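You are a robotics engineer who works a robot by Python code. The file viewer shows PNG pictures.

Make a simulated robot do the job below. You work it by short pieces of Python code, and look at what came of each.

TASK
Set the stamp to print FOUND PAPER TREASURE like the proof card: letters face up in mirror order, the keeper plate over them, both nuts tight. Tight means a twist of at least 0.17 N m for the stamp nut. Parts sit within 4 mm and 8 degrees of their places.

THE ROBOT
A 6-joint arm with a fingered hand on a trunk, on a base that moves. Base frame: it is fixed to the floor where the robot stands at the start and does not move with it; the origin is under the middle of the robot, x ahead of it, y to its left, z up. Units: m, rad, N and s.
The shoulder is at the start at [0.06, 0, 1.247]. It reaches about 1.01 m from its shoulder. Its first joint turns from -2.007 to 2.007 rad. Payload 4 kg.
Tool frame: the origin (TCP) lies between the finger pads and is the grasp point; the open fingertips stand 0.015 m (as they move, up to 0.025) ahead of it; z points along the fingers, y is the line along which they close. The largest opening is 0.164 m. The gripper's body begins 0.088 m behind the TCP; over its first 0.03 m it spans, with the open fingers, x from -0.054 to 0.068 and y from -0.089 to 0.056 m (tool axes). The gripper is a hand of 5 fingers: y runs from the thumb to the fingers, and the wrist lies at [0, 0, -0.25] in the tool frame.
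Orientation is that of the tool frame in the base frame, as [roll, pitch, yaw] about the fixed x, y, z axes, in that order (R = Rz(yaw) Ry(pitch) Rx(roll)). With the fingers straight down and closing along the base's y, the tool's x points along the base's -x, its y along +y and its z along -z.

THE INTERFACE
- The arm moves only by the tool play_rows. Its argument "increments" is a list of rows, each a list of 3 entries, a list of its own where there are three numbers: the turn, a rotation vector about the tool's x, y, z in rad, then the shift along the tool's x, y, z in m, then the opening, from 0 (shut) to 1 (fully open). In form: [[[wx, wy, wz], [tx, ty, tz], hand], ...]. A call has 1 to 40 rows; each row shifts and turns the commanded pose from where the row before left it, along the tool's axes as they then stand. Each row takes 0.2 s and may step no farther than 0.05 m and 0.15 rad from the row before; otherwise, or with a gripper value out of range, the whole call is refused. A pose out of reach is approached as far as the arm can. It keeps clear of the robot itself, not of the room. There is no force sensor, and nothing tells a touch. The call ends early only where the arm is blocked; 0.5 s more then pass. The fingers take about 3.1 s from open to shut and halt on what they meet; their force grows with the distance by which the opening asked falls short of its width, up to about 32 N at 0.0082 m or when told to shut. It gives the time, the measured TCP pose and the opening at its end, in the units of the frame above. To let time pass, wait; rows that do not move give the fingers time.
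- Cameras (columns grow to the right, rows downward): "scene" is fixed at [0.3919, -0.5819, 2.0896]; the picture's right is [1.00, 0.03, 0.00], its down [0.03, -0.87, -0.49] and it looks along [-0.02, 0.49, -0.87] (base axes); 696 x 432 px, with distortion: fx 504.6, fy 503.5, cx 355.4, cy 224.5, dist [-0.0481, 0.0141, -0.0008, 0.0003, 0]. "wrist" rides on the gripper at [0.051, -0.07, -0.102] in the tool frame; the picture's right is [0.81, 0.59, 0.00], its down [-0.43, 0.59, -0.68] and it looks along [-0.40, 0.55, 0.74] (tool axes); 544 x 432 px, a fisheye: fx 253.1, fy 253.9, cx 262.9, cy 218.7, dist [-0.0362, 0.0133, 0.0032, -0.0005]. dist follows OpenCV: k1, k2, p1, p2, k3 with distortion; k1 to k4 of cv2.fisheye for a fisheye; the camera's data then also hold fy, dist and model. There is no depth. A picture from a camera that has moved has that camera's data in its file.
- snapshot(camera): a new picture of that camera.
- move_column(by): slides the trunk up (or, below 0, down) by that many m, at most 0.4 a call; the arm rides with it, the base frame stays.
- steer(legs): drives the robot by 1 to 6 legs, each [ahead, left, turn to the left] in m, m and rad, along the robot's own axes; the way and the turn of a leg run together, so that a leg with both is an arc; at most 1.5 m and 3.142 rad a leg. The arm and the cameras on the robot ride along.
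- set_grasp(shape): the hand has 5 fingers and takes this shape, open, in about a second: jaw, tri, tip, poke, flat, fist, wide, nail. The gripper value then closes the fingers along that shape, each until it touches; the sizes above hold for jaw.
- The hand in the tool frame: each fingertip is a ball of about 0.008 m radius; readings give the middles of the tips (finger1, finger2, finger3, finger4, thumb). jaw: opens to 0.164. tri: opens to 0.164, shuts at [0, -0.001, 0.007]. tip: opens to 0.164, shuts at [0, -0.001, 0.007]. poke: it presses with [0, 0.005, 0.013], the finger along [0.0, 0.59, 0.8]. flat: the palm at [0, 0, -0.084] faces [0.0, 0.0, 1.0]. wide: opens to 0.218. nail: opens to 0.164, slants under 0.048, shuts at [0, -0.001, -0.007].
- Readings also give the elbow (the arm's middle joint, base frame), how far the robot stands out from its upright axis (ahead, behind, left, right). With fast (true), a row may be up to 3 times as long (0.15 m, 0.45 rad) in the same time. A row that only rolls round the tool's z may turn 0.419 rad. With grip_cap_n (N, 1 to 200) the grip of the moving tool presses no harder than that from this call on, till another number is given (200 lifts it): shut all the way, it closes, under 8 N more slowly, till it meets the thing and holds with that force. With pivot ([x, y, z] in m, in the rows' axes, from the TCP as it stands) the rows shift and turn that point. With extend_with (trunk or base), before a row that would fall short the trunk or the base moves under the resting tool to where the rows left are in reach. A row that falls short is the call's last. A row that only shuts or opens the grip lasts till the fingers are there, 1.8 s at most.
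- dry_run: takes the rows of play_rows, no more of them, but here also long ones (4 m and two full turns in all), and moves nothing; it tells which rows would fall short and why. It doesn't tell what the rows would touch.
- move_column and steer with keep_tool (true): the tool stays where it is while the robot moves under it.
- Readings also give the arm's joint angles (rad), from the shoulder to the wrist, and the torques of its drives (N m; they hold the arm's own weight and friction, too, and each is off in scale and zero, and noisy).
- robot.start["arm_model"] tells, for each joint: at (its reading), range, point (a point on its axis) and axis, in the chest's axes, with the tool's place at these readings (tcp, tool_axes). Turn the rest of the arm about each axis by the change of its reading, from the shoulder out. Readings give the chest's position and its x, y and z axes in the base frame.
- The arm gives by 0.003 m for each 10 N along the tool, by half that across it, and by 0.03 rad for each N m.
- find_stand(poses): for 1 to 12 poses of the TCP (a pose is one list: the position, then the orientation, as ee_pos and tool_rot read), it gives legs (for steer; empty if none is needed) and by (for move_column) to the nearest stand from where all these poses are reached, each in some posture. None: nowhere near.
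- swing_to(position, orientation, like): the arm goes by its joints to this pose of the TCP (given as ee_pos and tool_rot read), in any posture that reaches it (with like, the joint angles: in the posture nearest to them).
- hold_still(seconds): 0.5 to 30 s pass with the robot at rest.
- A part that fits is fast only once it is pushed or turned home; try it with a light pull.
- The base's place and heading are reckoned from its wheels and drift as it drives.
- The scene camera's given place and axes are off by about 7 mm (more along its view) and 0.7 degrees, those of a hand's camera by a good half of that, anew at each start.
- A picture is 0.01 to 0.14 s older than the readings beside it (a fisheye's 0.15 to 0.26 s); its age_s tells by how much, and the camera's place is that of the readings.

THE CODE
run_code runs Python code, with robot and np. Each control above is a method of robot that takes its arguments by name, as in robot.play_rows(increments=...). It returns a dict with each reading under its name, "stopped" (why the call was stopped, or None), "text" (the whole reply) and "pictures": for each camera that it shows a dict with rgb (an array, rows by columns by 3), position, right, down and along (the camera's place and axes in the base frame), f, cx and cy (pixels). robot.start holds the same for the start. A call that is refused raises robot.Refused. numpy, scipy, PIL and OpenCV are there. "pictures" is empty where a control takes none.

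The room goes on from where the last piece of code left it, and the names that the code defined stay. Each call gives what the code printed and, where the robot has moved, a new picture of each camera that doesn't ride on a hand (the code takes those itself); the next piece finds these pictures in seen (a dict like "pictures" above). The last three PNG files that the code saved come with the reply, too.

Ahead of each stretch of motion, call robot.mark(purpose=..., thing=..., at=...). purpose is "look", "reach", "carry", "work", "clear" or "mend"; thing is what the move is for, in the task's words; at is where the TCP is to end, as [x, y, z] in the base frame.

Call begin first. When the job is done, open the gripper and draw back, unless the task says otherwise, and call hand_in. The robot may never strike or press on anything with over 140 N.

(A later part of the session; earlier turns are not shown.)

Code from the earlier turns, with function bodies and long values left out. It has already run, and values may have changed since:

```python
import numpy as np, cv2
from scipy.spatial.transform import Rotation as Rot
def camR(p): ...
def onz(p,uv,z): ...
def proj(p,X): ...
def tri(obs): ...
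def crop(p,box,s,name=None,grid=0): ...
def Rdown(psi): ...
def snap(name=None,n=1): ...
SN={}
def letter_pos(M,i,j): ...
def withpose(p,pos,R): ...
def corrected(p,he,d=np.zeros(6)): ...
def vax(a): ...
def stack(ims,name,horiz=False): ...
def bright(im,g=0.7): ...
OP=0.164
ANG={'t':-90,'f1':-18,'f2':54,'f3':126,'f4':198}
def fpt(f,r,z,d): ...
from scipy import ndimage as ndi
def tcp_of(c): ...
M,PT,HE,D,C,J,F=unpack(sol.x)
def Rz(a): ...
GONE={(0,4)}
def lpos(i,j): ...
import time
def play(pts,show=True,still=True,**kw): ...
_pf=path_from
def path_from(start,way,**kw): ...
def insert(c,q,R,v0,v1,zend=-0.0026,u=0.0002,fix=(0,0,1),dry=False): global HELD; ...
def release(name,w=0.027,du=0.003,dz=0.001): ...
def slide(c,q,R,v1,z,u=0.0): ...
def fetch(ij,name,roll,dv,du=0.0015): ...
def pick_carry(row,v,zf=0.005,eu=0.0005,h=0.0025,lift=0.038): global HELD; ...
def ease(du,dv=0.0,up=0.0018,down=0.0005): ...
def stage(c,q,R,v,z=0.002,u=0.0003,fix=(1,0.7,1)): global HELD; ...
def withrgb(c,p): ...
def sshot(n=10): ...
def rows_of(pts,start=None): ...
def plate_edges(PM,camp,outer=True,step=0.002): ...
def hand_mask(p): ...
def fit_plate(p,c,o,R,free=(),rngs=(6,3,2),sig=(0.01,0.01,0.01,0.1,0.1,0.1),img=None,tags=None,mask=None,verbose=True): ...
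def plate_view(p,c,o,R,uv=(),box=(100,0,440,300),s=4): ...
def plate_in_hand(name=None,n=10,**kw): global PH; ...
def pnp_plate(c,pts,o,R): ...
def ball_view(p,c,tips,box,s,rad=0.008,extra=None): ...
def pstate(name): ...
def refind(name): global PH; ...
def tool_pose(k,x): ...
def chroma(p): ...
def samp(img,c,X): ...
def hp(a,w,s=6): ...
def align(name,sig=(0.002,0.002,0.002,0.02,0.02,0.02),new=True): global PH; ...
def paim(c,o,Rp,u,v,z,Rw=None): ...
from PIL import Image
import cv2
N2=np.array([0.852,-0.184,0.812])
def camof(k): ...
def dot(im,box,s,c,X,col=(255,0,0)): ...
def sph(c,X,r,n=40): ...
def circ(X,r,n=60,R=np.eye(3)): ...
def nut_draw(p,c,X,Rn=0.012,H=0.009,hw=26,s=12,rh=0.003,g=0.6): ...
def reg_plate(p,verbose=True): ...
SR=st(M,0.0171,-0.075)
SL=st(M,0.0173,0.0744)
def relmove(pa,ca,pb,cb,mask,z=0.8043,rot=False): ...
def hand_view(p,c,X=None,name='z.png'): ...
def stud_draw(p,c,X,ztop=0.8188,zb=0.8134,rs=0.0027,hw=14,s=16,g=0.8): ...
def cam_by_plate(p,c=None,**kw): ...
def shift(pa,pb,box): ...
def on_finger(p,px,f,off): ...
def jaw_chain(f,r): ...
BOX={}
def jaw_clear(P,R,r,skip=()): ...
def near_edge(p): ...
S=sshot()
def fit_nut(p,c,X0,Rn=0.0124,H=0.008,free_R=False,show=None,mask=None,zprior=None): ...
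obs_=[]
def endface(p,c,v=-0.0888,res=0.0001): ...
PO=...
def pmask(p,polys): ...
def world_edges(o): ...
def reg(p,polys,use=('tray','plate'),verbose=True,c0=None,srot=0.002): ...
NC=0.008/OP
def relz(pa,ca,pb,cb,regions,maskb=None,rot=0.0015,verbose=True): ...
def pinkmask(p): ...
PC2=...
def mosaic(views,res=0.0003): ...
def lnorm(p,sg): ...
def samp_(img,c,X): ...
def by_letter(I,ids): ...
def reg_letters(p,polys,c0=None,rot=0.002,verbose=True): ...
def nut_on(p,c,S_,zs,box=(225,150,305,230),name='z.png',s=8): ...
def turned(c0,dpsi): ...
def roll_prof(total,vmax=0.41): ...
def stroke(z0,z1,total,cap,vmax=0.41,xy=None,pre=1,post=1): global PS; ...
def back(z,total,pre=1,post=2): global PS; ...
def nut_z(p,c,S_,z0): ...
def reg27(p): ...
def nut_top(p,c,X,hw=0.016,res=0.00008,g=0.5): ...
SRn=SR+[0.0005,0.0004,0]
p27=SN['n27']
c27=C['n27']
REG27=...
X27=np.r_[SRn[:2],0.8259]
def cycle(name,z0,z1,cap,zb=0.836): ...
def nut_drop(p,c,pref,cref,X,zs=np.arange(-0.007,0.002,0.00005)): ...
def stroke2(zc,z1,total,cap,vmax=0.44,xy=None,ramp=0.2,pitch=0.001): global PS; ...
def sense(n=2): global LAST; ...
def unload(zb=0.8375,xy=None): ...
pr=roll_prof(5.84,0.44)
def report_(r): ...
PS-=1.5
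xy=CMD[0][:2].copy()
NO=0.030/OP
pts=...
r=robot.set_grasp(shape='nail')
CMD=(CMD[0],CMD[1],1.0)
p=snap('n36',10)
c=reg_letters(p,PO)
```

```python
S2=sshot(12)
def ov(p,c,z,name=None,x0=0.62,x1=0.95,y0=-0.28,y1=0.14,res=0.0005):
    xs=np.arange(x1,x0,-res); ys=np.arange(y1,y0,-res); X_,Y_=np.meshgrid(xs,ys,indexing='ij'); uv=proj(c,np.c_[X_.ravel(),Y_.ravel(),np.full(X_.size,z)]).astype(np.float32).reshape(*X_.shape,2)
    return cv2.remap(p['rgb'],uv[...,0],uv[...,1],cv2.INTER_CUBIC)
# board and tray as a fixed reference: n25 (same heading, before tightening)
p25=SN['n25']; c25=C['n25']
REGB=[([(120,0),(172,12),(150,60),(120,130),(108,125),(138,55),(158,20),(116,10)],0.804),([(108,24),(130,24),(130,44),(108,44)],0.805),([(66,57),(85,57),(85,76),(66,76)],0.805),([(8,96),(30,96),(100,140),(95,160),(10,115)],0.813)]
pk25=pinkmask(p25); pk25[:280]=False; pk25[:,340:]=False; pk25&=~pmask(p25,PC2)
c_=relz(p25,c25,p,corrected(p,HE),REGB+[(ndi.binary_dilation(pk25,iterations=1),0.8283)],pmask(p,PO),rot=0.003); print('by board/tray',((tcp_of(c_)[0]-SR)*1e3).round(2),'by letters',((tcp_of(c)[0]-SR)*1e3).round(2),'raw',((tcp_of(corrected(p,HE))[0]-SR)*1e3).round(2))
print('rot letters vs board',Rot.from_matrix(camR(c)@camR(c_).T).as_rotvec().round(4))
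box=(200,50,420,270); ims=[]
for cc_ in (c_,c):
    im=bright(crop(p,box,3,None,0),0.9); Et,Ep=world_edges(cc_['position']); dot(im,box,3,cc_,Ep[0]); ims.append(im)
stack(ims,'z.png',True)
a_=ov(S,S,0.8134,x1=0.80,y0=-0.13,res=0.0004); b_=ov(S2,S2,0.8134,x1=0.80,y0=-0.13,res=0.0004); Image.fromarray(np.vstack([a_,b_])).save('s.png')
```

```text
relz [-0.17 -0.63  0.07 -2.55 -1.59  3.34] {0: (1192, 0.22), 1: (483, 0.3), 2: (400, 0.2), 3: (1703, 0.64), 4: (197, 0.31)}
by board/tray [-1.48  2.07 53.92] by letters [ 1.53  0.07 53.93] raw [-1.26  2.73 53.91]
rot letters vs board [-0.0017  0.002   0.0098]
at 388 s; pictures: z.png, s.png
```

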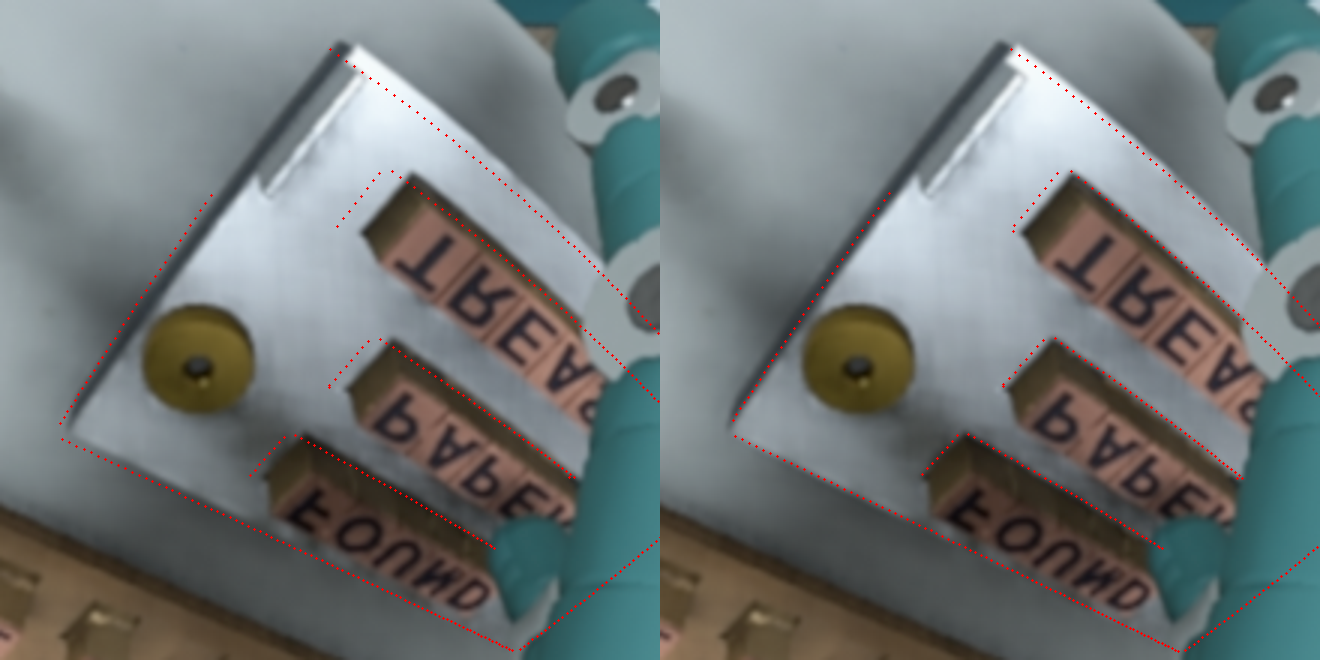

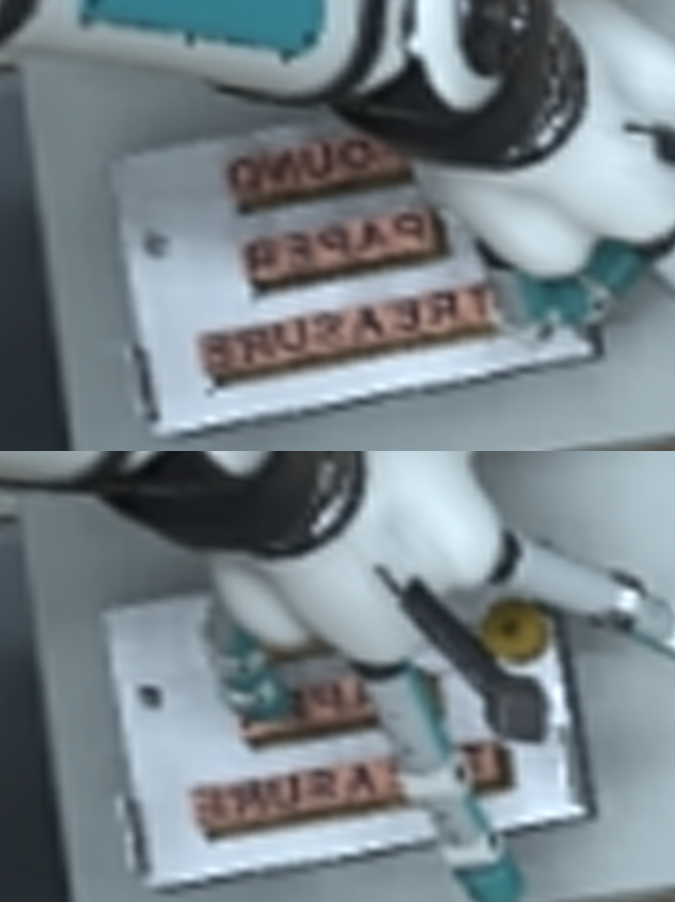

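```python
dth=float(Rot.from_matrix(camR(c_)@camR(c).T).as_rotvec()[2]); dsr=np.r_[(tcp_of(c_)[0]-tcp_of(c)[0])[:2],0]; print(dth,dsr)
DS=dict(th=dth,d=dsr)
def to_world(X): return SR+DS['d']+(np.asarray(X)-SR)@Rz(DS['th']).T
def cam_stamp(p):
    c0=corrected(p,HE); Ri=Rz(-DS['th']); return withpose(c0,SR+Ri@(c0['position']-SR-DS['d']),Ri@camR(c0))
print('left stud now',to_world(SL))
BOX['tray']=(np.array([M['tx'],M['ty'],0.8023]),M['ta'],np.array([0.089,0.113,0.0043]))
for ij in set((i,j) for i in range(4) for j in range(6))-set(GONE): BOX['sp%d%d'%ij]=(lpos(*ij)-[0,0,0.012],M['ta'],np.array([0.009,0.0085,0.012]))
BOX['nut1']=(np.r_[SR[:2],0.8174],0.0,np.array([0.0125,0.0125,0.004]))
def nail_chain(f,r,drawn=False):
    if f in ('f1','f4'): q=[(0.104,-0.001),(0.096,-0.021),(0.078,-0.050)] if drawn else [(0.118,-0.010),(0.105,-0.0276),(0.0825,-0.054)]
    else: q=[(r,-0.0072),(r+0.022,-0.012),(0.8*r+0.0466,-0.042)]
    q=np.array([fpt(f,a,b,0) for a,b in q]); s_=np.linspace(0,1,15)[:,None]
    return np.r_[q[0]+(q[1]-q[0])*s_,q[1]+(q[2]-q[1])*s_],np.full(30,0.0088)
def nail_clear(P,R,r,skip=(),drawn=False):
    out={}
    for f in ANG:
        X,rad=nail_chain(f,r,drawn); X=P+X@R.T
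        out[f]=min((round(float((np.linalg.norm(np.maximum(np.abs((X-q)@Rz(a))-h,0),axis=1)-rad).min())*1e3,1),nm) for nm,(q,a,h) in BOX.items() if nm not in skip)
    return out
obs_=[(cc,proj(cc,fit_nut(SN[k],cc,N2,Rn=0.012,zprior=0.001)[0][None,:3])[0]) for k,cc in (('n0',C['n0']),('n10',corrected(SN['n10'],HE)),('n17',C['n17L']),('n25',C['n25']))]
print(tri(obs_),[onz(a,np.array([b]),0.812).round(4) for a,b in obs_])
for deg in (46,52,58): print(deg,nail_clear(np.r_[N2[:2],0.8056],Rdown(np.radians(deg)),0.026,skip=['board']),nail_clear(np.r_[N2[:2],0.8056],Rdown(np.radians(deg)),0.026,drawn=True)['f1'],nail_clear(np.r_[N2[:2],0.8056],Rdown(np.radians(deg)),0.026,drawn=True)['f4'])
for deg in (46,49,52,55,58): print(deg,nail_clear(np.r_[SL[:2],0.8205],Rdown(np.radians(deg)),0.023,drawn=True))
```

```text
-0.009783701143447314 [-0.00301488  0.00200347  0.        ]
left stud now [0.7006002  0.07913368 0.81028991]
Traceback (most recent call last):
  File "code244", line 8, in <module>
    for ij in set((i,j) for i in range(4) for j in range(6))-set(GONE): BOX['sp%d%d'%ij]=(lpos(*ij)-[0,0,0.012],M['ta'],np.array([0.009,0.0085,0.012]))
                                                                                          ~~~~^^^^^
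  File "code40", line 6, in lpos
    def lpos(i,j): return letter_pos(M,i,j)+np.r_[rot2(M['ta'])@J[i,j],0]
                                                                ~^^^^^
TypeError: list indices must be integers or slices, not tuple
at 388 s; pictures: none, as the robot has not moved
```

```python
for ij in set((i,j) for i in range(4) for j in range(6))-set(GONE): BOX['sp%d%d'%ij]=(letter_pos(M,*ij)-[0,0,0.012],M['ta'],np.array([0.010,0.0095,0.012]))
print({k:v[0].round(3) for k,v in BOX.items() if k[:2]=='sp'})
BOX['nut1']=(np.r_[SR[:2],0.8174],0.0,np.array([0.0125,0.0125,0.004]))
def nail_chain(f,r,drawn=False):
    if f in ('f1','f4'): q=[(0.104,-0.001),(0.096,-0.021),(0.078,-0.050)] if drawn else [(0.118,-0.010),(0.105,-0.0276),(0.0825,-0.054)]
    else: q=[(r,-0.0072),(r+0.022,-0.012),(0.8*r+0.0466,-0.042)]
    q=np.array([fpt(f,a,b,0) for a,b in q]); s_=np.linspace(0,1,15)[:,None]
    return np.r_[q[0]+(q[1]-q[0])*s_,q[1]+(q[2]-q[1])*s_],np.full(30,0.0088)
def nail_clear(P,R,r,skip=(),drawn=False):
    out={}
    for f in ANG:
        X,rad=nail_chain(f,r,drawn); X=P+X@R.T
        out[f]=min((round(float((np.linalg.norm(np.maximum(np.abs((X-q)@Rz(a))-h,0),axis=1)-rad).min())*1e3,1),nm) for nm,(q,a,h) in BOX.items() if nm not in skip)
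    return out
obs_=[(cc,proj(cc,fit_nut(SN[k],cc,N2,Rn=0.012,zprior=0.001)[0][None,:3])[0]) for k,cc in (('n0',C['n0']),('n10',corrected(SN['n10'],HE)),('n17',C['n17L']),('n25',C['n25']))]
print(tri(obs_),[onz(a,np.array([b]),0.812).round(4) for a,b in obs_])
for deg in (46,52,58): print(deg,nail_clear(np.r_[N2[:2],0.8056],Rdown(np.radians(deg)),0.026,skip=['board']),nail_clear(np.r_[N2[:2],0.8056],Rdown(np.radians(deg)),0.026,drawn=True)['f1'],nail_clear(np.r_[N2[:2],0.8056],Rdown(np.radians(deg)),0.026,drawn=True)['f4'])
for deg in (46,49,52,55,58): print(deg,nail_clear(np.r_[SL[:2],0.8205],Rdown(np.radians(deg)),0.023,drawn=True))
```

```text
{'sp34': array([ 0.834, -0.053,  0.816]), 'sp31': array([0.819, 0.055, 0.816]), 'sp23': array([ 0.87 , -0.011,  0.816]), 'sp33': array([ 0.829, -0.017,  0.816]), 'sp22': array([0.865, 0.025, 0.816]), 'sp35': array([ 0.839, -0.088,  0.816])}
(array([ 0.85184065, -0.18153575,  0.81279146]), [0.00024112974945903322, 0.001157631116308792, 0.0013422003626349988, 0.00024311932465353032]) [array([[ 0.8529, -0.1823,  0.812 ]]), array([[ 0.8538, -0.18  ,  0.812 ]]), array([[ 0.8515, -0.1826,  0.812 ]]), array([[ 0.8535, -0.182 ,  0.812 ]])]
46 {'t': (13.3, 'rail1'), 'f1': (23.6, 'rail1'), 'f2': (20.5, 'tray'), 'f3': (4.0, 'rail2'), 'f4': (41.3, 'rail2')} (13.8, 'rail1') (30.8, 'board')
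52 {'t': (16.6, 'rail1'), 'f1': (20.8, 'rail1'), 'f2': (19.0, 'sp35'), 'f3': (4.4, 'rail2'), 'f4': (33.1, 'rail2')} (7.4, 'board') (26.4, 'rail2')
58 {'t': (20.4, 'rail1'), 'f1': (20.9, 'rail1'), 'f2': (18.3, 'sp35'), 'f3': (5.2, 'rail2'), 'f4': (25.6, 'rail2')} (-2.2, 'board') (17.7, 'rail2')
46 {'t': (-1.7, 'L27'), 'f1': (36.3, 'tab1'), 'f2': (7.3, 'stamp'), 'f3': (5.5, 'stamp'), 'f4': (-2.3, 'L01')}
49 {'t': (-0.5, 'L27'), 'f1': (33.2, 'tab1'), 'f2': (7.5, 'stamp'), 'f3': (5.5, 'stamp'), 'f4': (-0.7, 'stamp')}
52 {'t': (0.9, 'L27'), 'f1': (30.2, 'tab1'), 'f2': (7.6, 'stamp'), 'f3': (5.5, 'stamp'), 'f4': (-0.4, 'stamp')}
55 {'t': (0.8, 'L14'), 'f1': (27.5, 'tab1'), 'f2': (7.7, 'stamp'), 'f3': (5.5, 'stamp'), 'f4': (2.0, 'stamp')}
58 {'t': (-1.2, 'L14'), 'f1': (25.0, 'tab1'), 'f2': (7.8, 'stamp'), 'f3': (5.5, 'stamp'), 'f4': (5.6, 'stamp')}
at 388 s; pictures: none, as the robot has not moved
```

```python
N2=np.array([0.8525,-0.182,0.812]); NO=0.035/OP
robot.mark(purpose='reach',thing='nut 2',at=[N2[0],N2[1],0.806])
a0,R0,g0=CMD; psi1=np.radians(52); tgt=np.r_[N2[:2]-[0.0003,0.0026],0.826]; n=12; pts=[]
for i in range(1,n+1):
    s_=i/n; e_=s_*s_*(3-2*s_)
    pts.append((np.r_[a0[:2]+(tgt-a0)[:2]*e_,a0[2]-0.014*s_**3],Rdown(PS+(psi1-PS)*e_),g0+(NO-g0)*(1-(1-s_)**1.15)))
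pts+=[(np.r_[tgt[:2],z],Rdown(psi1),NO) for z in (0.843,0.833,0.8275,0.826,0.826)]
print(robot.dry_run(increments=rows_of(pts))['text'][:60])
r=play(pts); PS=psi1; print(r['opening'],r['fingertips'],r['joint torques'])
time.sleep(0.4); p=snap('n37',8); c=corrected(p,HE); Pt,Rt=tcp_of(c); print(Pt)
x,n_,e_=fit_nut(p,c,N2,Rn=0.012,zprior=1e-5); print(x,n_,((x[:3]-Pt)*1e3).round(1))
bright(crop(p,(0,0,544,432),2,None,0),0.8).save('n37.png'); hand_view(p,c,x[:3]);
```

```text
every row is in reach
fingertips at the last pose, as now be
t 392.1 pos [ 0.8507 -0.1835  0.8271] err mm [-1.5  1.1  1.1] rot err [ 0.0055 -0.0005 -0.0024] open 0.0342
0.0342 [[0.1094, -0.0349, -0.0073], [0.0147, 0.0202, -0.0073], [-0.0151, 0.0217, -0.0078], [-0.1095, -0.036, -0.0075], [0.0003, -0.0258, -0.0067]] [1.11, -21.29, -0.02, -6.18, 0.12, 0.05, -0.13]
[ 0.85043787 -0.18256471  0.82699686]
[ 0.85233336 -0.18190161  0.81200089  0.01200007] 71 [  1.9   0.7 -15. ]
at 392 s; pictures: scene, n37.png, z.png
```

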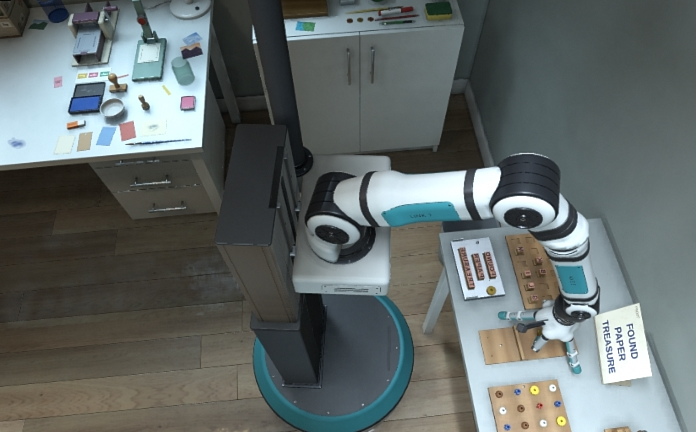

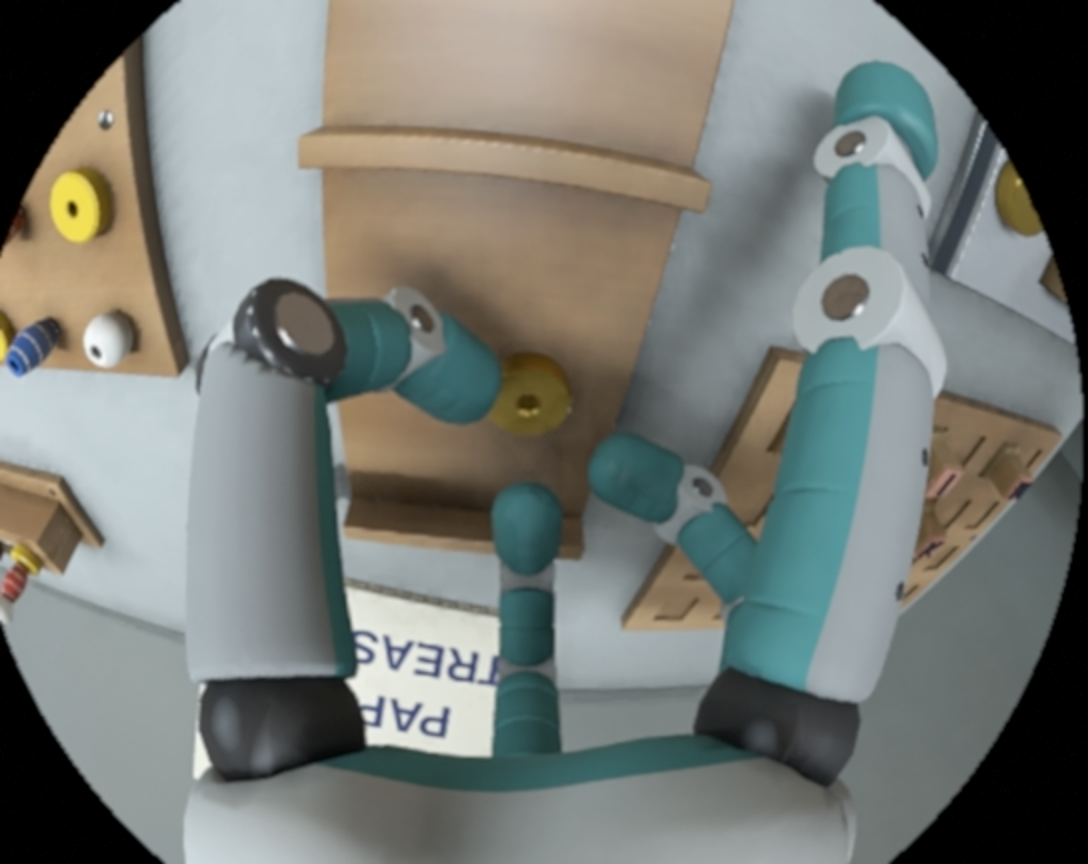

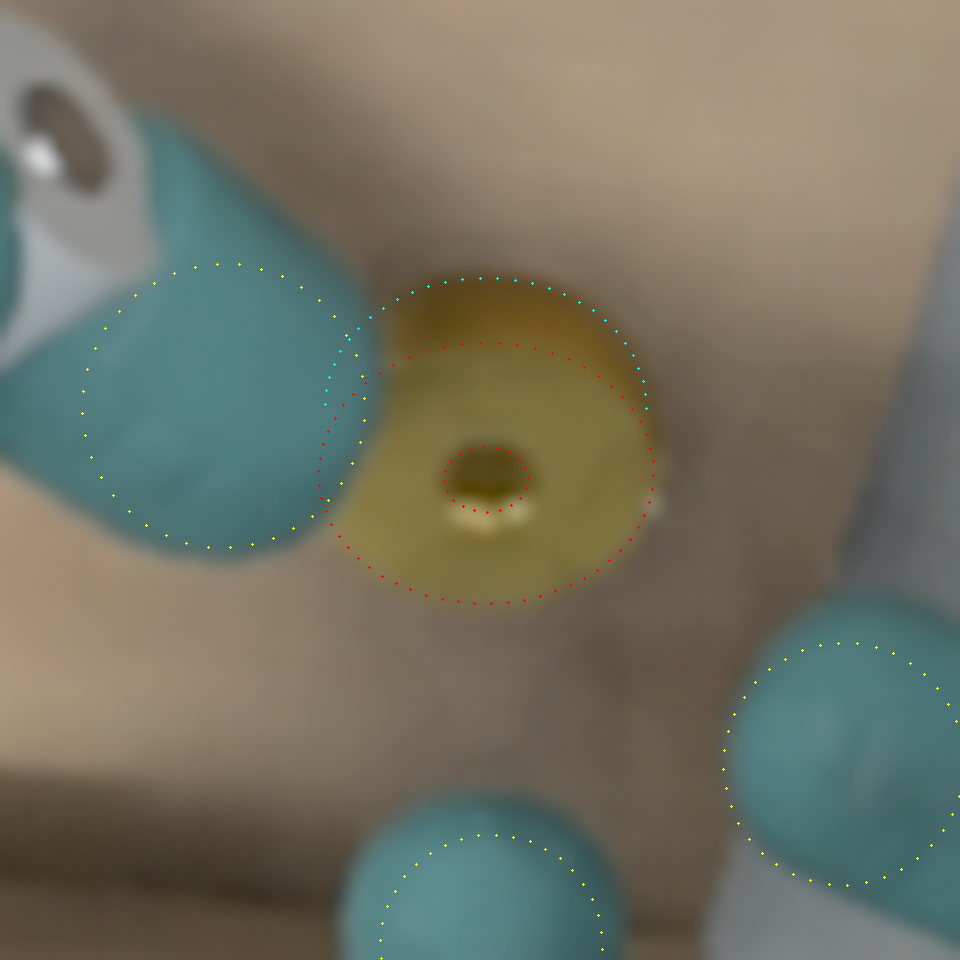

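```python
a0=CMD[0].copy(); dl=np.array([0.0010,0.0003,-0.0205])
r=play([(a0+np.r_[dl[:2]*min(1,2*s_),dl[2]*s_],CMD[1],NO) for s_ in (0.2,0.55,0.82,0.95,1.0,1.0)]); print(r['opening'],r['fingertips'],r['joint torques'])
time.sleep(0.4); p=snap('n38',8); c=corrected(p,HE); Pt,Rt=tcp_of(c); print(Pt)
x,n_,e_=fit_nut(p,c,N2,Rn=0.012,zprior=1e-5); print(x,n_,((x[:3]-Pt)*1e3).round(1))
hand_view(p,c,x[:3]);
```

```text
t 393.6 pos [ 0.8528 -0.1811  0.8054] err mm [-0.4  3.2 -0.1] rot err [ 0.0039  0.0008 -0.0024] open 0.0352
0.0352 [[0.1094, -0.0349, -0.0073], [0.0146, 0.0198, -0.0082], [-0.015, 0.0213, -0.0077], [-0.1095, -0.036, -0.0075], [0.0002, -0.0252, -0.0074]] [0.97, -21.28, -0.01, -6.24, 0.08, -0.04, -0.12]
[ 0.85071448 -0.18200966  0.80546703]
[ 0.85047426 -0.18263412  0.81200045  0.01200002] 58 [-0.2 -0.6  6.5]
at 394 s; pictures: scene, z.png
```

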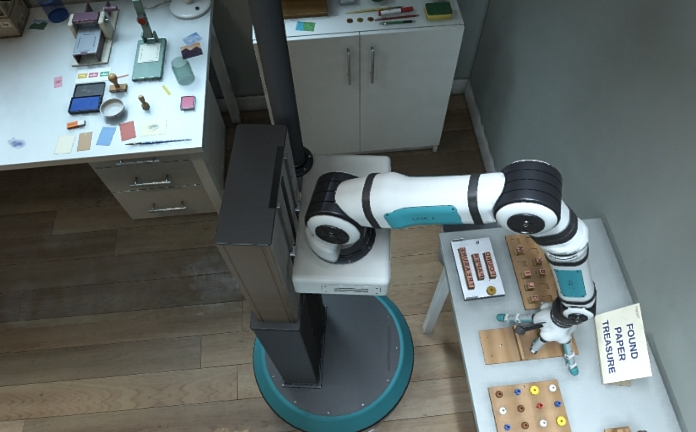

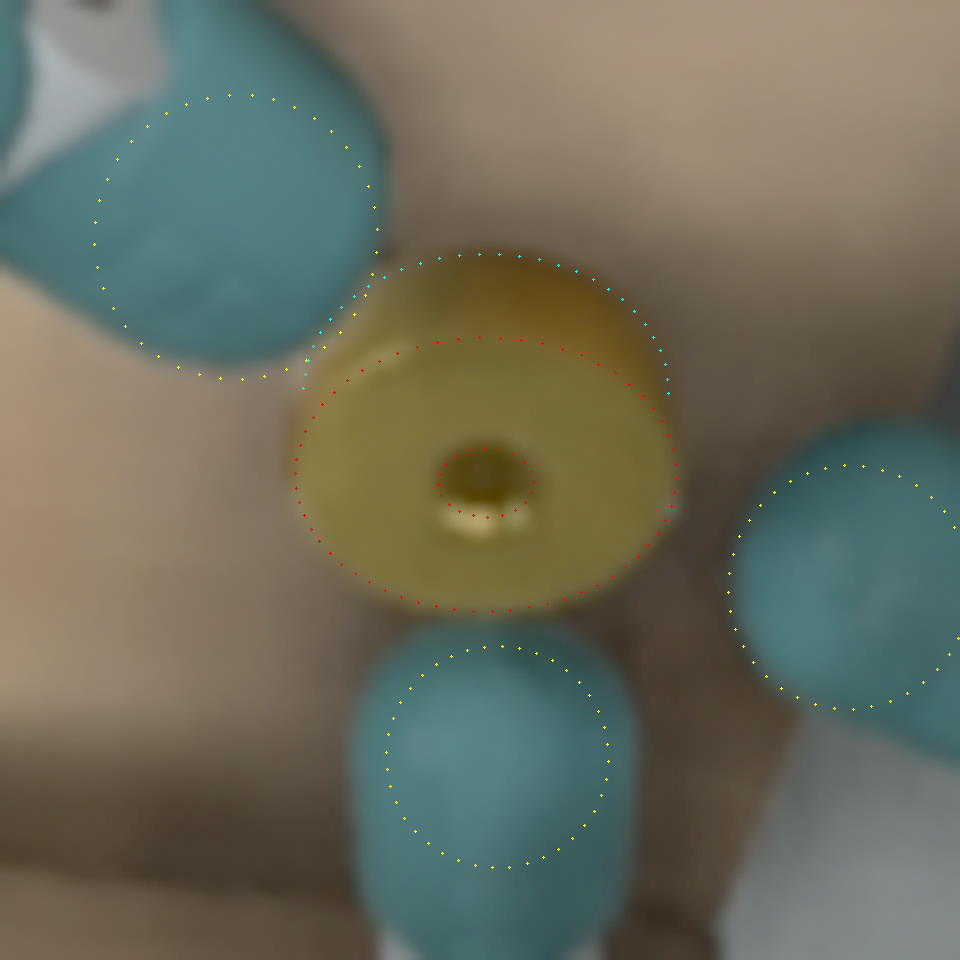

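```python
a1=CMD[0]+[0,-0.0003,-0.0015]; NC=0.006/OP
r=play([(a1,CMD[1],NO),(a1,CMD[1],NC),(a1,CMD[1],NC)],still=False,grip_cap_n=5); print(r['opening'],r['fingertips'],r['joint torques'])
time.sleep(0.4); p=snap('n39',8); c=corrected(p,HE); Pt,Rt=tcp_of(c); print(Pt)
x,n_,e_=fit_nut(p,c,N2,Rn=0.012,zprior=1e-5); print(x,n_,((x[:3]-Pt)*1e3).round(1))
hand_view(p,c,x[:3]); bright(crop(p,(0,0,544,432),2,None,0),0.8).save('n39.png')
```

```text
t 394.9 pos [ 0.8522 -0.1831  0.8046] err mm [-1.   1.5  0.6] rot err [ 0.0055 -0.0005 -0.0024] open 0.0218
0.0218 [[0.105, -0.0344, -0.0048], [0.0111, 0.0148, -0.007], [-0.0109, 0.0134, -0.0082], [-0.1051, -0.0344, -0.0032], [-0.0007, -0.0184, -0.0081]] [1.2, -19.69, -0.09, -4.7, -0.05, 0.11, -0.12]
[ 0.85206203 -0.18143924  0.80415684]
[ 0.85253657 -0.18161442  0.81199919  0.01199994] 35 [ 0.5 -0.2  7.8]
at 395 s; pictures: scene, z.png, n39.png
```

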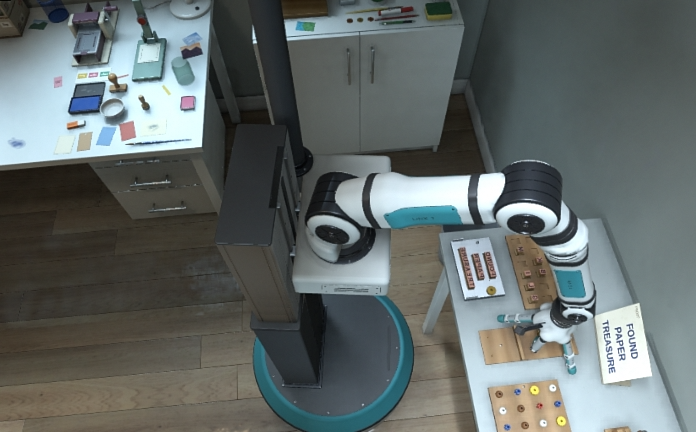

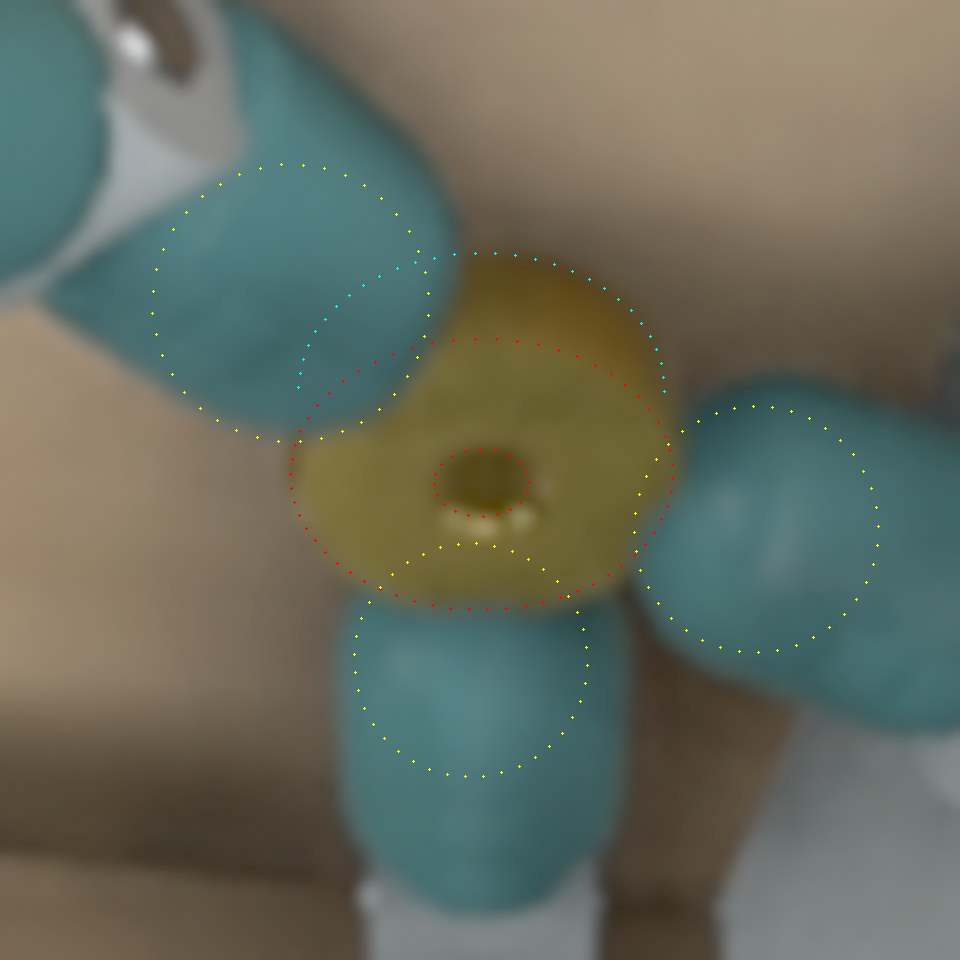

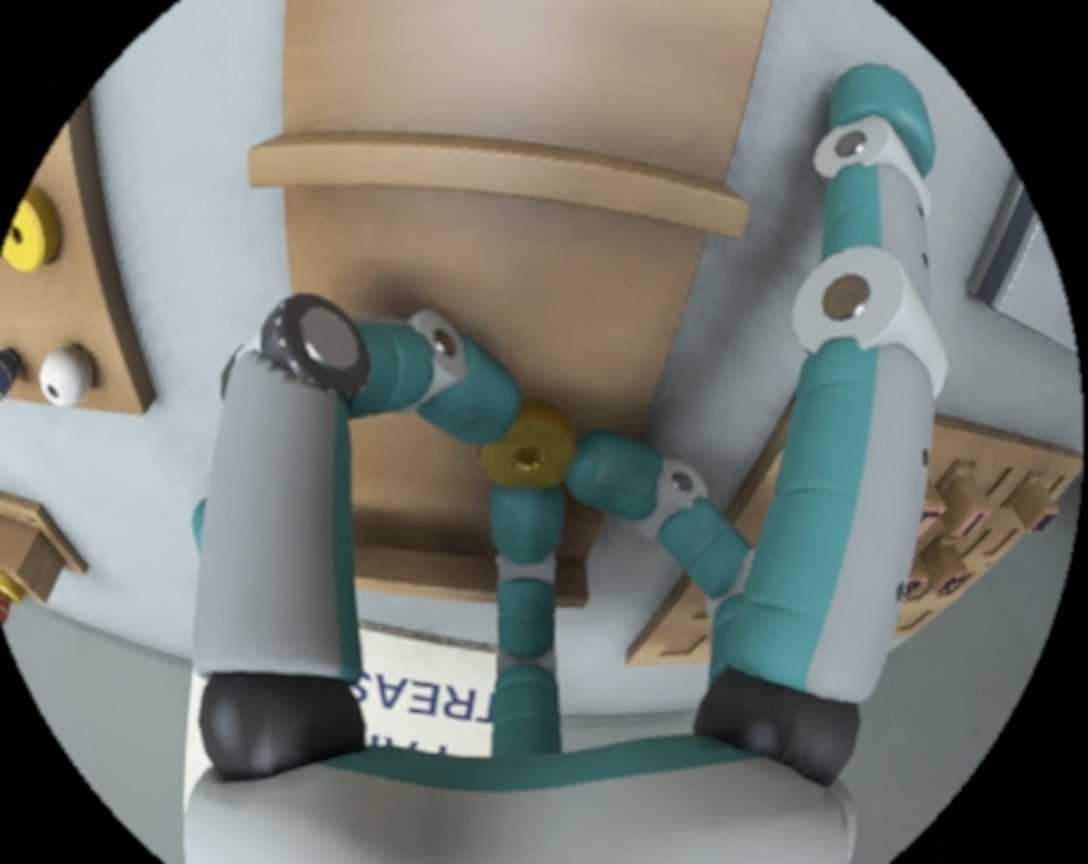

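```python
robot.mark(purpose='carry',thing='nut 2',at=list(np.r_[to_world(SL)[:2],0.820]))
a0=CMD[0].copy()
r=play([(a0+[0,0,z],CMD[1],NC) for z in (0.004,0.011,0.013,0.013,0.013)]); print(r['opening'],r['fingertips'],r['joint torques'])
time.sleep(0.3); p=snap('n40',8); c=corrected(p,HE); Pt,Rt=tcp_of(c)
def in_hand(p):
    c=corrected(p,HE); Pt,Rt=tcp_of(c); X0=Pt+Rt@[0,0,-0.0078]
    x,n_,e_=fit_nut(p,c,X0,Rn=0.012,zprior=1e-5); return (Rt.T@(x[:3]-Pt)*1e3).round(2),n_,round(float(e_),2)
print(in_hand(SN['n39']),in_hand(p))
box=(225,185,305,265); Image.fromarray(np.hstack([np.array(bright(crop(SN[k],box,8,None,0),0.6)) for k in ('n39','n40')])).save('z.png')
```

```text
t 396.2 pos [ 0.8508 -0.1831  0.8154] err mm [-2.4  1.5 -1.6] rot err [ 0.0033 -0.     -0.0024] open 0.0198
0.0198 [[0.0938, -0.0301, 0.0032], [0.0111, 0.0148, -0.007], [-0.0111, 0.0135, -0.0071], [-0.0981, -0.0324, 0.0017], [-0.0007, -0.0184, -0.0081]] [1.56, -21.44, -0.31, -6.05, 0.14, 0.08, -0.2]
(array([-0.48,  0.21, -7.8 ]), 35, 0.32) (array([ 0.13,  0.  , -7.8 ]), 34, 0.32)
at 396 s; pictures: scene, z.png
```

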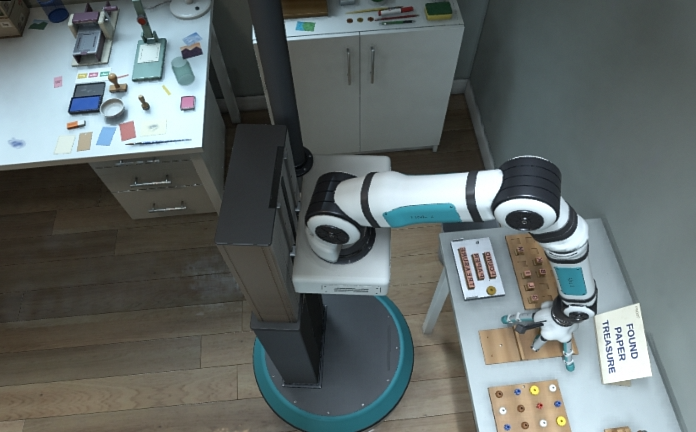

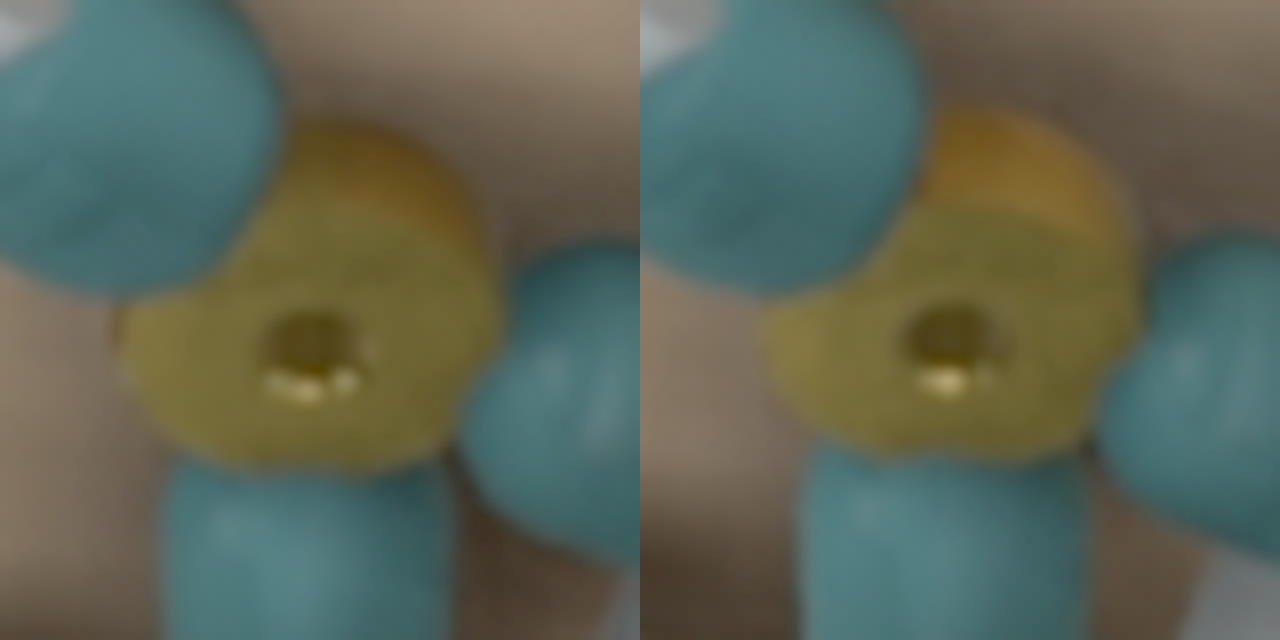

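```python
r=robot.hold_still(seconds=1.0); LAST=r; print(r['t'],r['opening'],r['fingertips'])
p=snap('n41',8); print(in_hand(p))
Image.fromarray(np.hstack([np.array(bright(crop(SN[k],box,8,None,0),0.6)) for k in ('n40','n41')])).save('z.png')
```

```text
397.2 0.0198 [[0.0938, -0.0301, 0.0032], [0.0111, 0.0148, -0.007], [-0.0111, 0.0135, -0.0071], [-0.0981, -0.0324, 0.0017], [-0.0007, -0.0184, -0.0081]]
(array([ 0.25,  0.03, -7.8 ]), 32, 0.3)
at 397 s; pictures: scene, z.png
```

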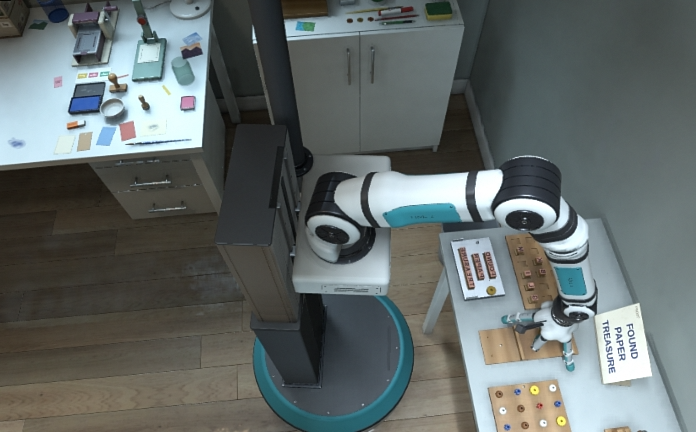

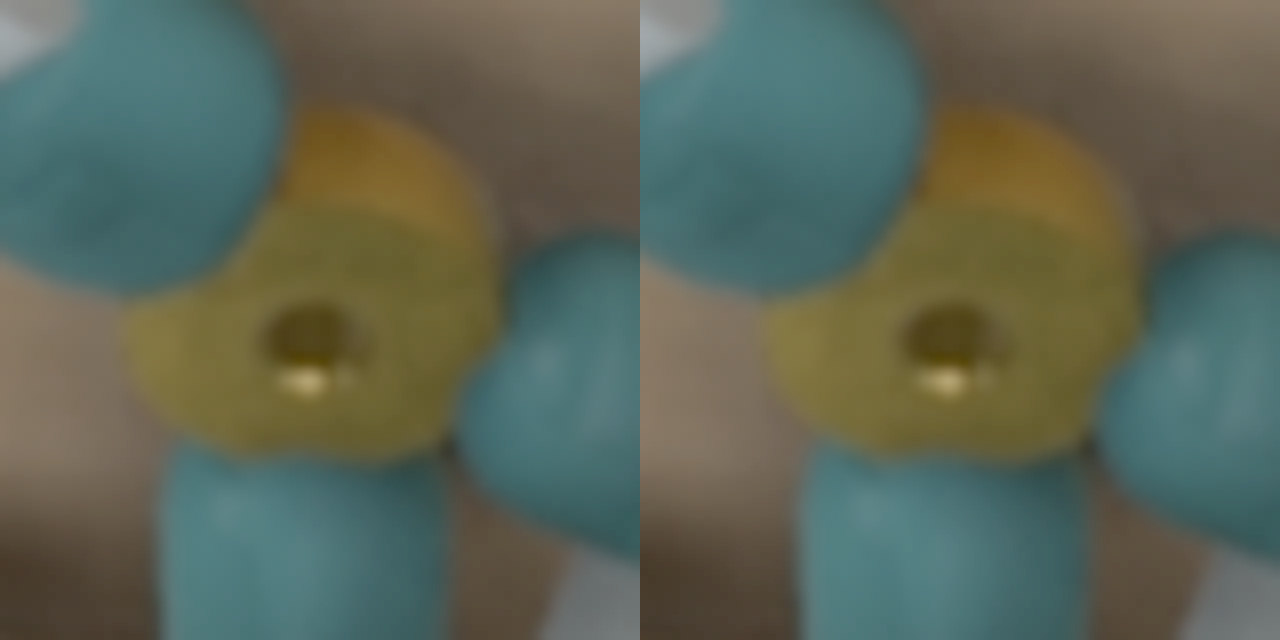

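```python
def nail_chain(f,r,drawn=False):
    if f in ('f1','f4'): q=[(0.101,0.0022),(0.095,-0.018),(0.077,-0.048)] if drawn else [(0.115,-0.0075),(0.103,-0.026),(0.0815,-0.053)]
    else: q=[(r,-0.0072),(r+0.022,-0.012),(0.8*r+0.0466,-0.042)]
    q=np.array([fpt(f,a,b,0) for a,b in q]); s_=np.linspace(0,1,15)[:,None]
    return np.r_[q[0]+(q[1]-q[0])*s_,q[1]+(q[2]-q[1])*s_],np.full(30,0.0088)
def Rtilt(psi,t): return Rot.from_rotvec(-np.radians(t)*vax(psi+np.radians(-35.5))).as_matrix()@Rdown(psi)
for deg in (53,55,57):
    for t_ in (0,3):
        R_=Rtilt(np.radians(deg),t_); a_=nail_clear(np.r_[SL[:2],0.8195],R_,0.018,drawn=True); b_=nail_clear(np.r_[SL[:2],0.8195],R_,0.0215)
        print(deg,t_,'closed',a_['t'],a_['f4'],'open',b_['t'],b_['f4'],'f3 z',round((R_@fpt('f3',0.02,0,0))[2]*1e3,1))
PS=np.radians(55)+DS['th']; Rl=Rtilt(PS,2.5); W=to_world(SL); tgt=np.r_[W[:2]-[-0.0006,0.0035],0.846]
a0=CMD[0].copy()
pts=_pf(CMD,[(np.r_[a0[:2]+[-0.002,0.004],0.858],CMD[1],NC),(np.r_[tgt[:2],0.858],Rl,NC),(tgt,Rl,NC)],vmax=0.032,wmax=0.1,r=0.012)
print(len(pts),[min(nail_clear(p_+[0,0.003,0],R_,0.018,drawn=True).values()) for p_,R_,g_ in pts])
```

```text
53 0 closed (2.7, 'L14') (-4.1, 'stamp') open (2.0, 'L14') (7.2, 'stamp') f3 z 0.0
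53 3 closed (2.5, 'L14') (-2.7, 'stamp') open (0.4, 'L26') (8.5, 'stamp') f3 z 1.0
55 0 closed (1.4, 'L14') (-1.8, 'stamp') open (0.6, 'L14') (9.4, 'stamp') f3 z 0.0
55 3 closed (1.2, 'L14') (-0.8, 'stamp') open (0.4, 'L14') (10.5, 'stamp') f3 z 1.0
57 0 closed (0.3, 'L14') (1.0, 'stamp') open (-0.8, 'L14') (11.9, 'stamp') f3 z 0.0
57 3 closed (-0.1, 'L14') (1.8, 'stamp') open (-1.1, 'L14') (12.8, 'stamp') f3 z 1.0
14 [(13.4, 'rail1'), (26.9, 'rail1'), (38.4, 'rail2'), (29.3, 'nut1'), (24.7, 'nut1'), (18.4, 'L10'), (17.4, 'L22'), (16.5, 'L24'), (16.1, 'L26'), (19.6, 'tab1'), (20.4, 'tab1'), (25.5, 'L01'), (18.4, 'L01'), (17.0, 'L01')]
at 397 s; pictures: none, as the robot has not moved
```

```python
PS=np.radians(54.3)+DS['th']; Rl=Rtilt(PS,2.0)
pts=_pf(CMD,[(np.r_[a0[:2]+[-0.002,0.004],0.858],CMD[1],NC),(np.r_[tgt[:2],0.858],Rl,NC),(tgt,Rl,NC)],vmax=0.032,wmax=0.1,r=0.012)
r=play(pts+[pts[-1]]); print(r['opening'],r['fingertips'],r['joint angles'],r['joint torques'])
time.sleep(0.3); p=snap('n42',10); print(in_hand(p))
PN=[[(92,432),(95,335),(105,200),(108,175),(128,150),(160,142),(185,155),(220,150),(250,175),(265,195),(290,205),(325,212),(355,232),(375,255),(380,220),(400,175),(392,140),(405,60),(420,25),(465,30),(480,190),(440,432),(345,432),(350,320),(335,280),(290,255),(283,432),(244,432),(240,225),(205,210),(182,212),(185,432)]]
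c=reg_letters(p,PN,c0=cam_stamp(p)); C['n42']=c; Pt,Rt=tcp_of(c); print('tcp - stud',((Pt-SL)*1e3).round(2))
bright(crop(p,(0,0,544,432),2,None,0),0.8).save('n42.png')
stack([stud_draw(p,c,SL,ztop=0.8205,rs=0.003,hw=14,s=16),bright(crop(p,(235,195,295,251),8,None,0),0.6)],'z.png',True)
```

```text
t 400.8 pos [0.7026 0.0786 0.8448] err mm [ 1.4  3.  -1.2] rot err [ 0.0015 -0.0033 -0.0084] open 0.02
0.02 [[0.0938, -0.0301, 0.0032], [0.0115, 0.0136, -0.0081], [-0.009, 0.0147, -0.008], [-0.0981, -0.0324, 0.0017], [-0.0007, -0.0184, -0.0081]] [-0.407, 0.738, 0.0, 2.189, -0.016, 0.175, -0.51] [0.62, -17.24, -0.31, -3.59, 0.07, -0.01, -0.18]
(array([ 0.02,  0.54, -7.78]), 33, 0.48)
letters 12 [-1.32 -0.43 -1.32 -5.83  0.19 11.07] rms 0.24
tcp - stud [-1.64  1.92 32.9 ]
at 401 s; pictures: scene, n42.png, z.png
```

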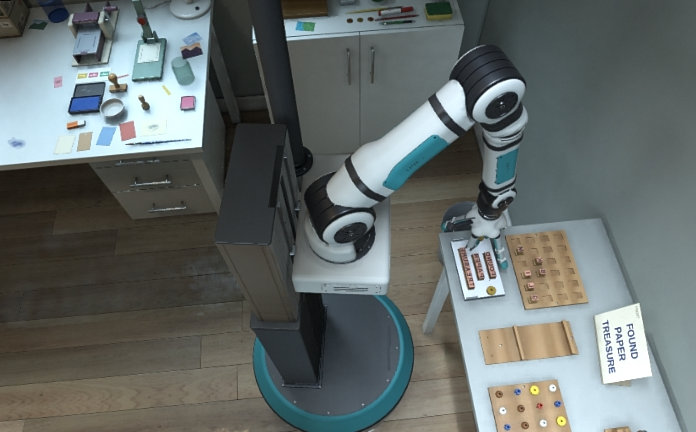

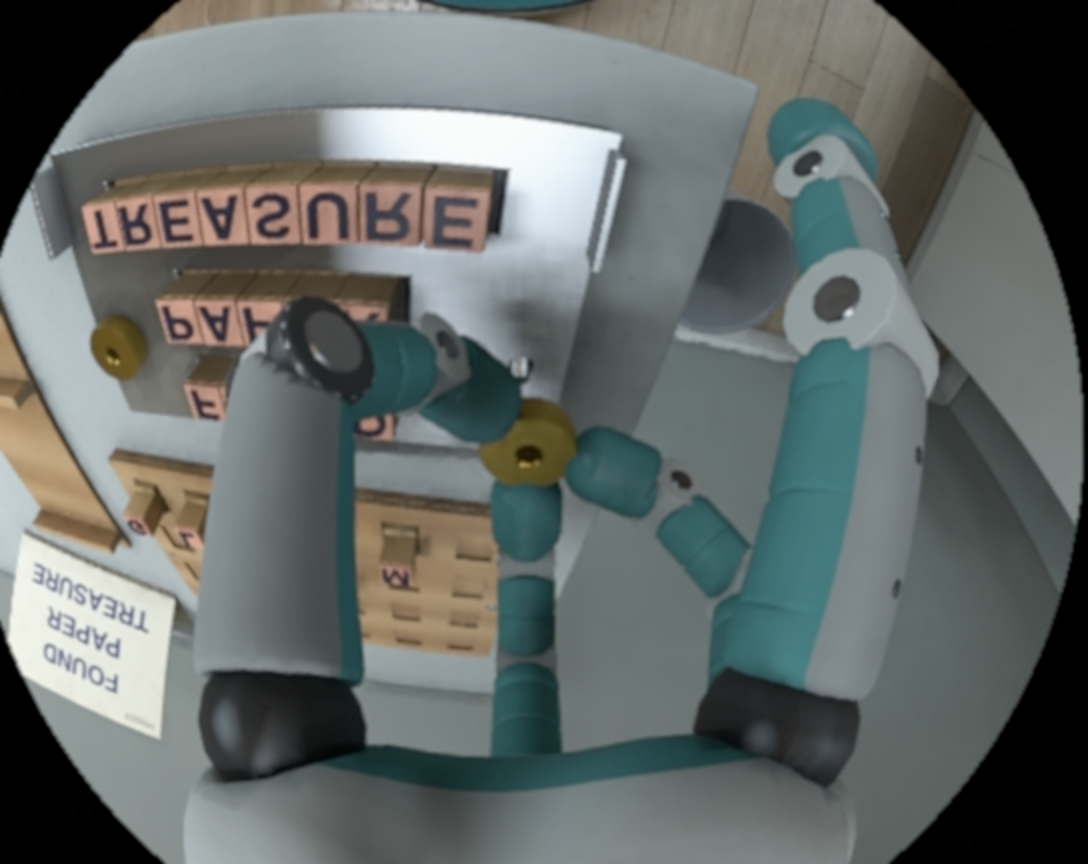

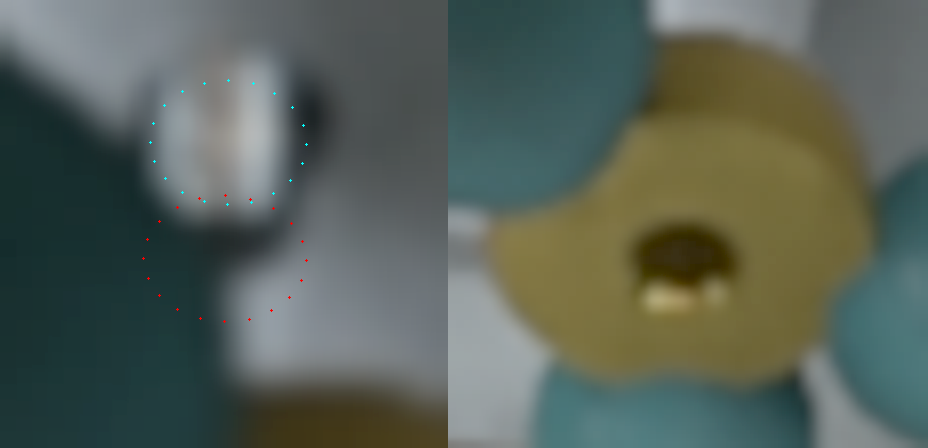

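```python
print('tilt',np.degrees(Rt[:2,2]).round(2))
def ray_tool(p,px,zt):
    c=corrected(p,HE); P_,R_=tcp_of(c); o=R_.T@(c['position']-P_); w=R_.T@(onz(c,np.array([px],float),0.8).reshape(3)-c['position']); return o+w*(zt-o[2])/w[2]
for zt in (-0.0078,-0.007,-0.006): print(zt,(ray_tool(p,(264.25,227.0),zt)*1e3).round(2))
# stud from this view: middle of its visible side
uvs=proj(c,np.r_[SL[:2],0.817][None])[0]; SLn=onz(c,np.array([uvs+[-0.8,0]]),0.817).reshape(3); print('stud',((SLn-SL)*1e3).round(2))
NT=ray_tool(p,(264.25,227.0),-0.007); vd=np.r_[ray_tool(p,(264.25,227.0),0.0)[:2]-NT[:2],0]; vd/=np.linalg.norm(vd)
NB=NT+[0,0,0.008]-vd*0.0005
e=Pt+Rt@NB-np.r_[SLn[:2],0.8225]; print('nut bottom - stud tip',(e*1e3).round(2))
a0=CMD[0].copy(); dl=-(Rz(DS['th'])@e)+[0,0,0.0035]
r=play([(a0+np.r_[dl[:2]*min(1,1.6*s_),dl[2]*s_],CMD[1],NC) for s_ in (0.25,0.65,0.92,1.0,1.0)]); print(r['opening'],r['joint torques'])
time.sleep(0.3); p=snap('n43',10); print(in_hand(p))
c=reg_letters(p,PN,c0=cam_stamp(p)); C['n43']=c; Pt,Rt=tcp_of(c); e=Pt+Rt@NB-np.r_[SLn[:2],0.8225]; print('nut bottom - stud tip',(e*1e3).round(2))
im=bright(crop(p,(205,165,325,265),8,None,0),0.6); dot(im,(205,165,325,265),8,c,circ(np.r_[SLn[:2],0.8134],0.003,20),(0,255,255)); dot(im,(205,165,325,265),8,c,circ(Pt+Rt@NT,0.0035,20)); im.save('z.png')
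```

```text
tilt [2.19 0.41]
-0.0078 [ 0.52  0.12 -7.8 ]
-0.007 [ 0.06  0.77 -7.  ]
-0.006 [-0.52  1.59 -6.  ]
stud [ 0.16 -0.46  6.71]
nut bottom - stud tip [-1.83  2.89 19.69]
t 402.2 pos [0.7031 0.0742 0.8302] err mm [0.1 1.5 0.4] rot err [ 0.0031 -0.0045 -0.0083] open 0.02
0.02 [0.94, -17.45, -0.07, -3.92, 0.04, 0.04, -0.04]
(array([ 0.18,  0.55, -7.78]), 32, 0.39)
letters 12 [-2.56  0.02 -2.02 -7.08 -3.16  9.68] rms 0.28
nut bottom - stud tip [ 0.59 -2.5   5.23]
at 402 s; pictures: scene, z.png
```

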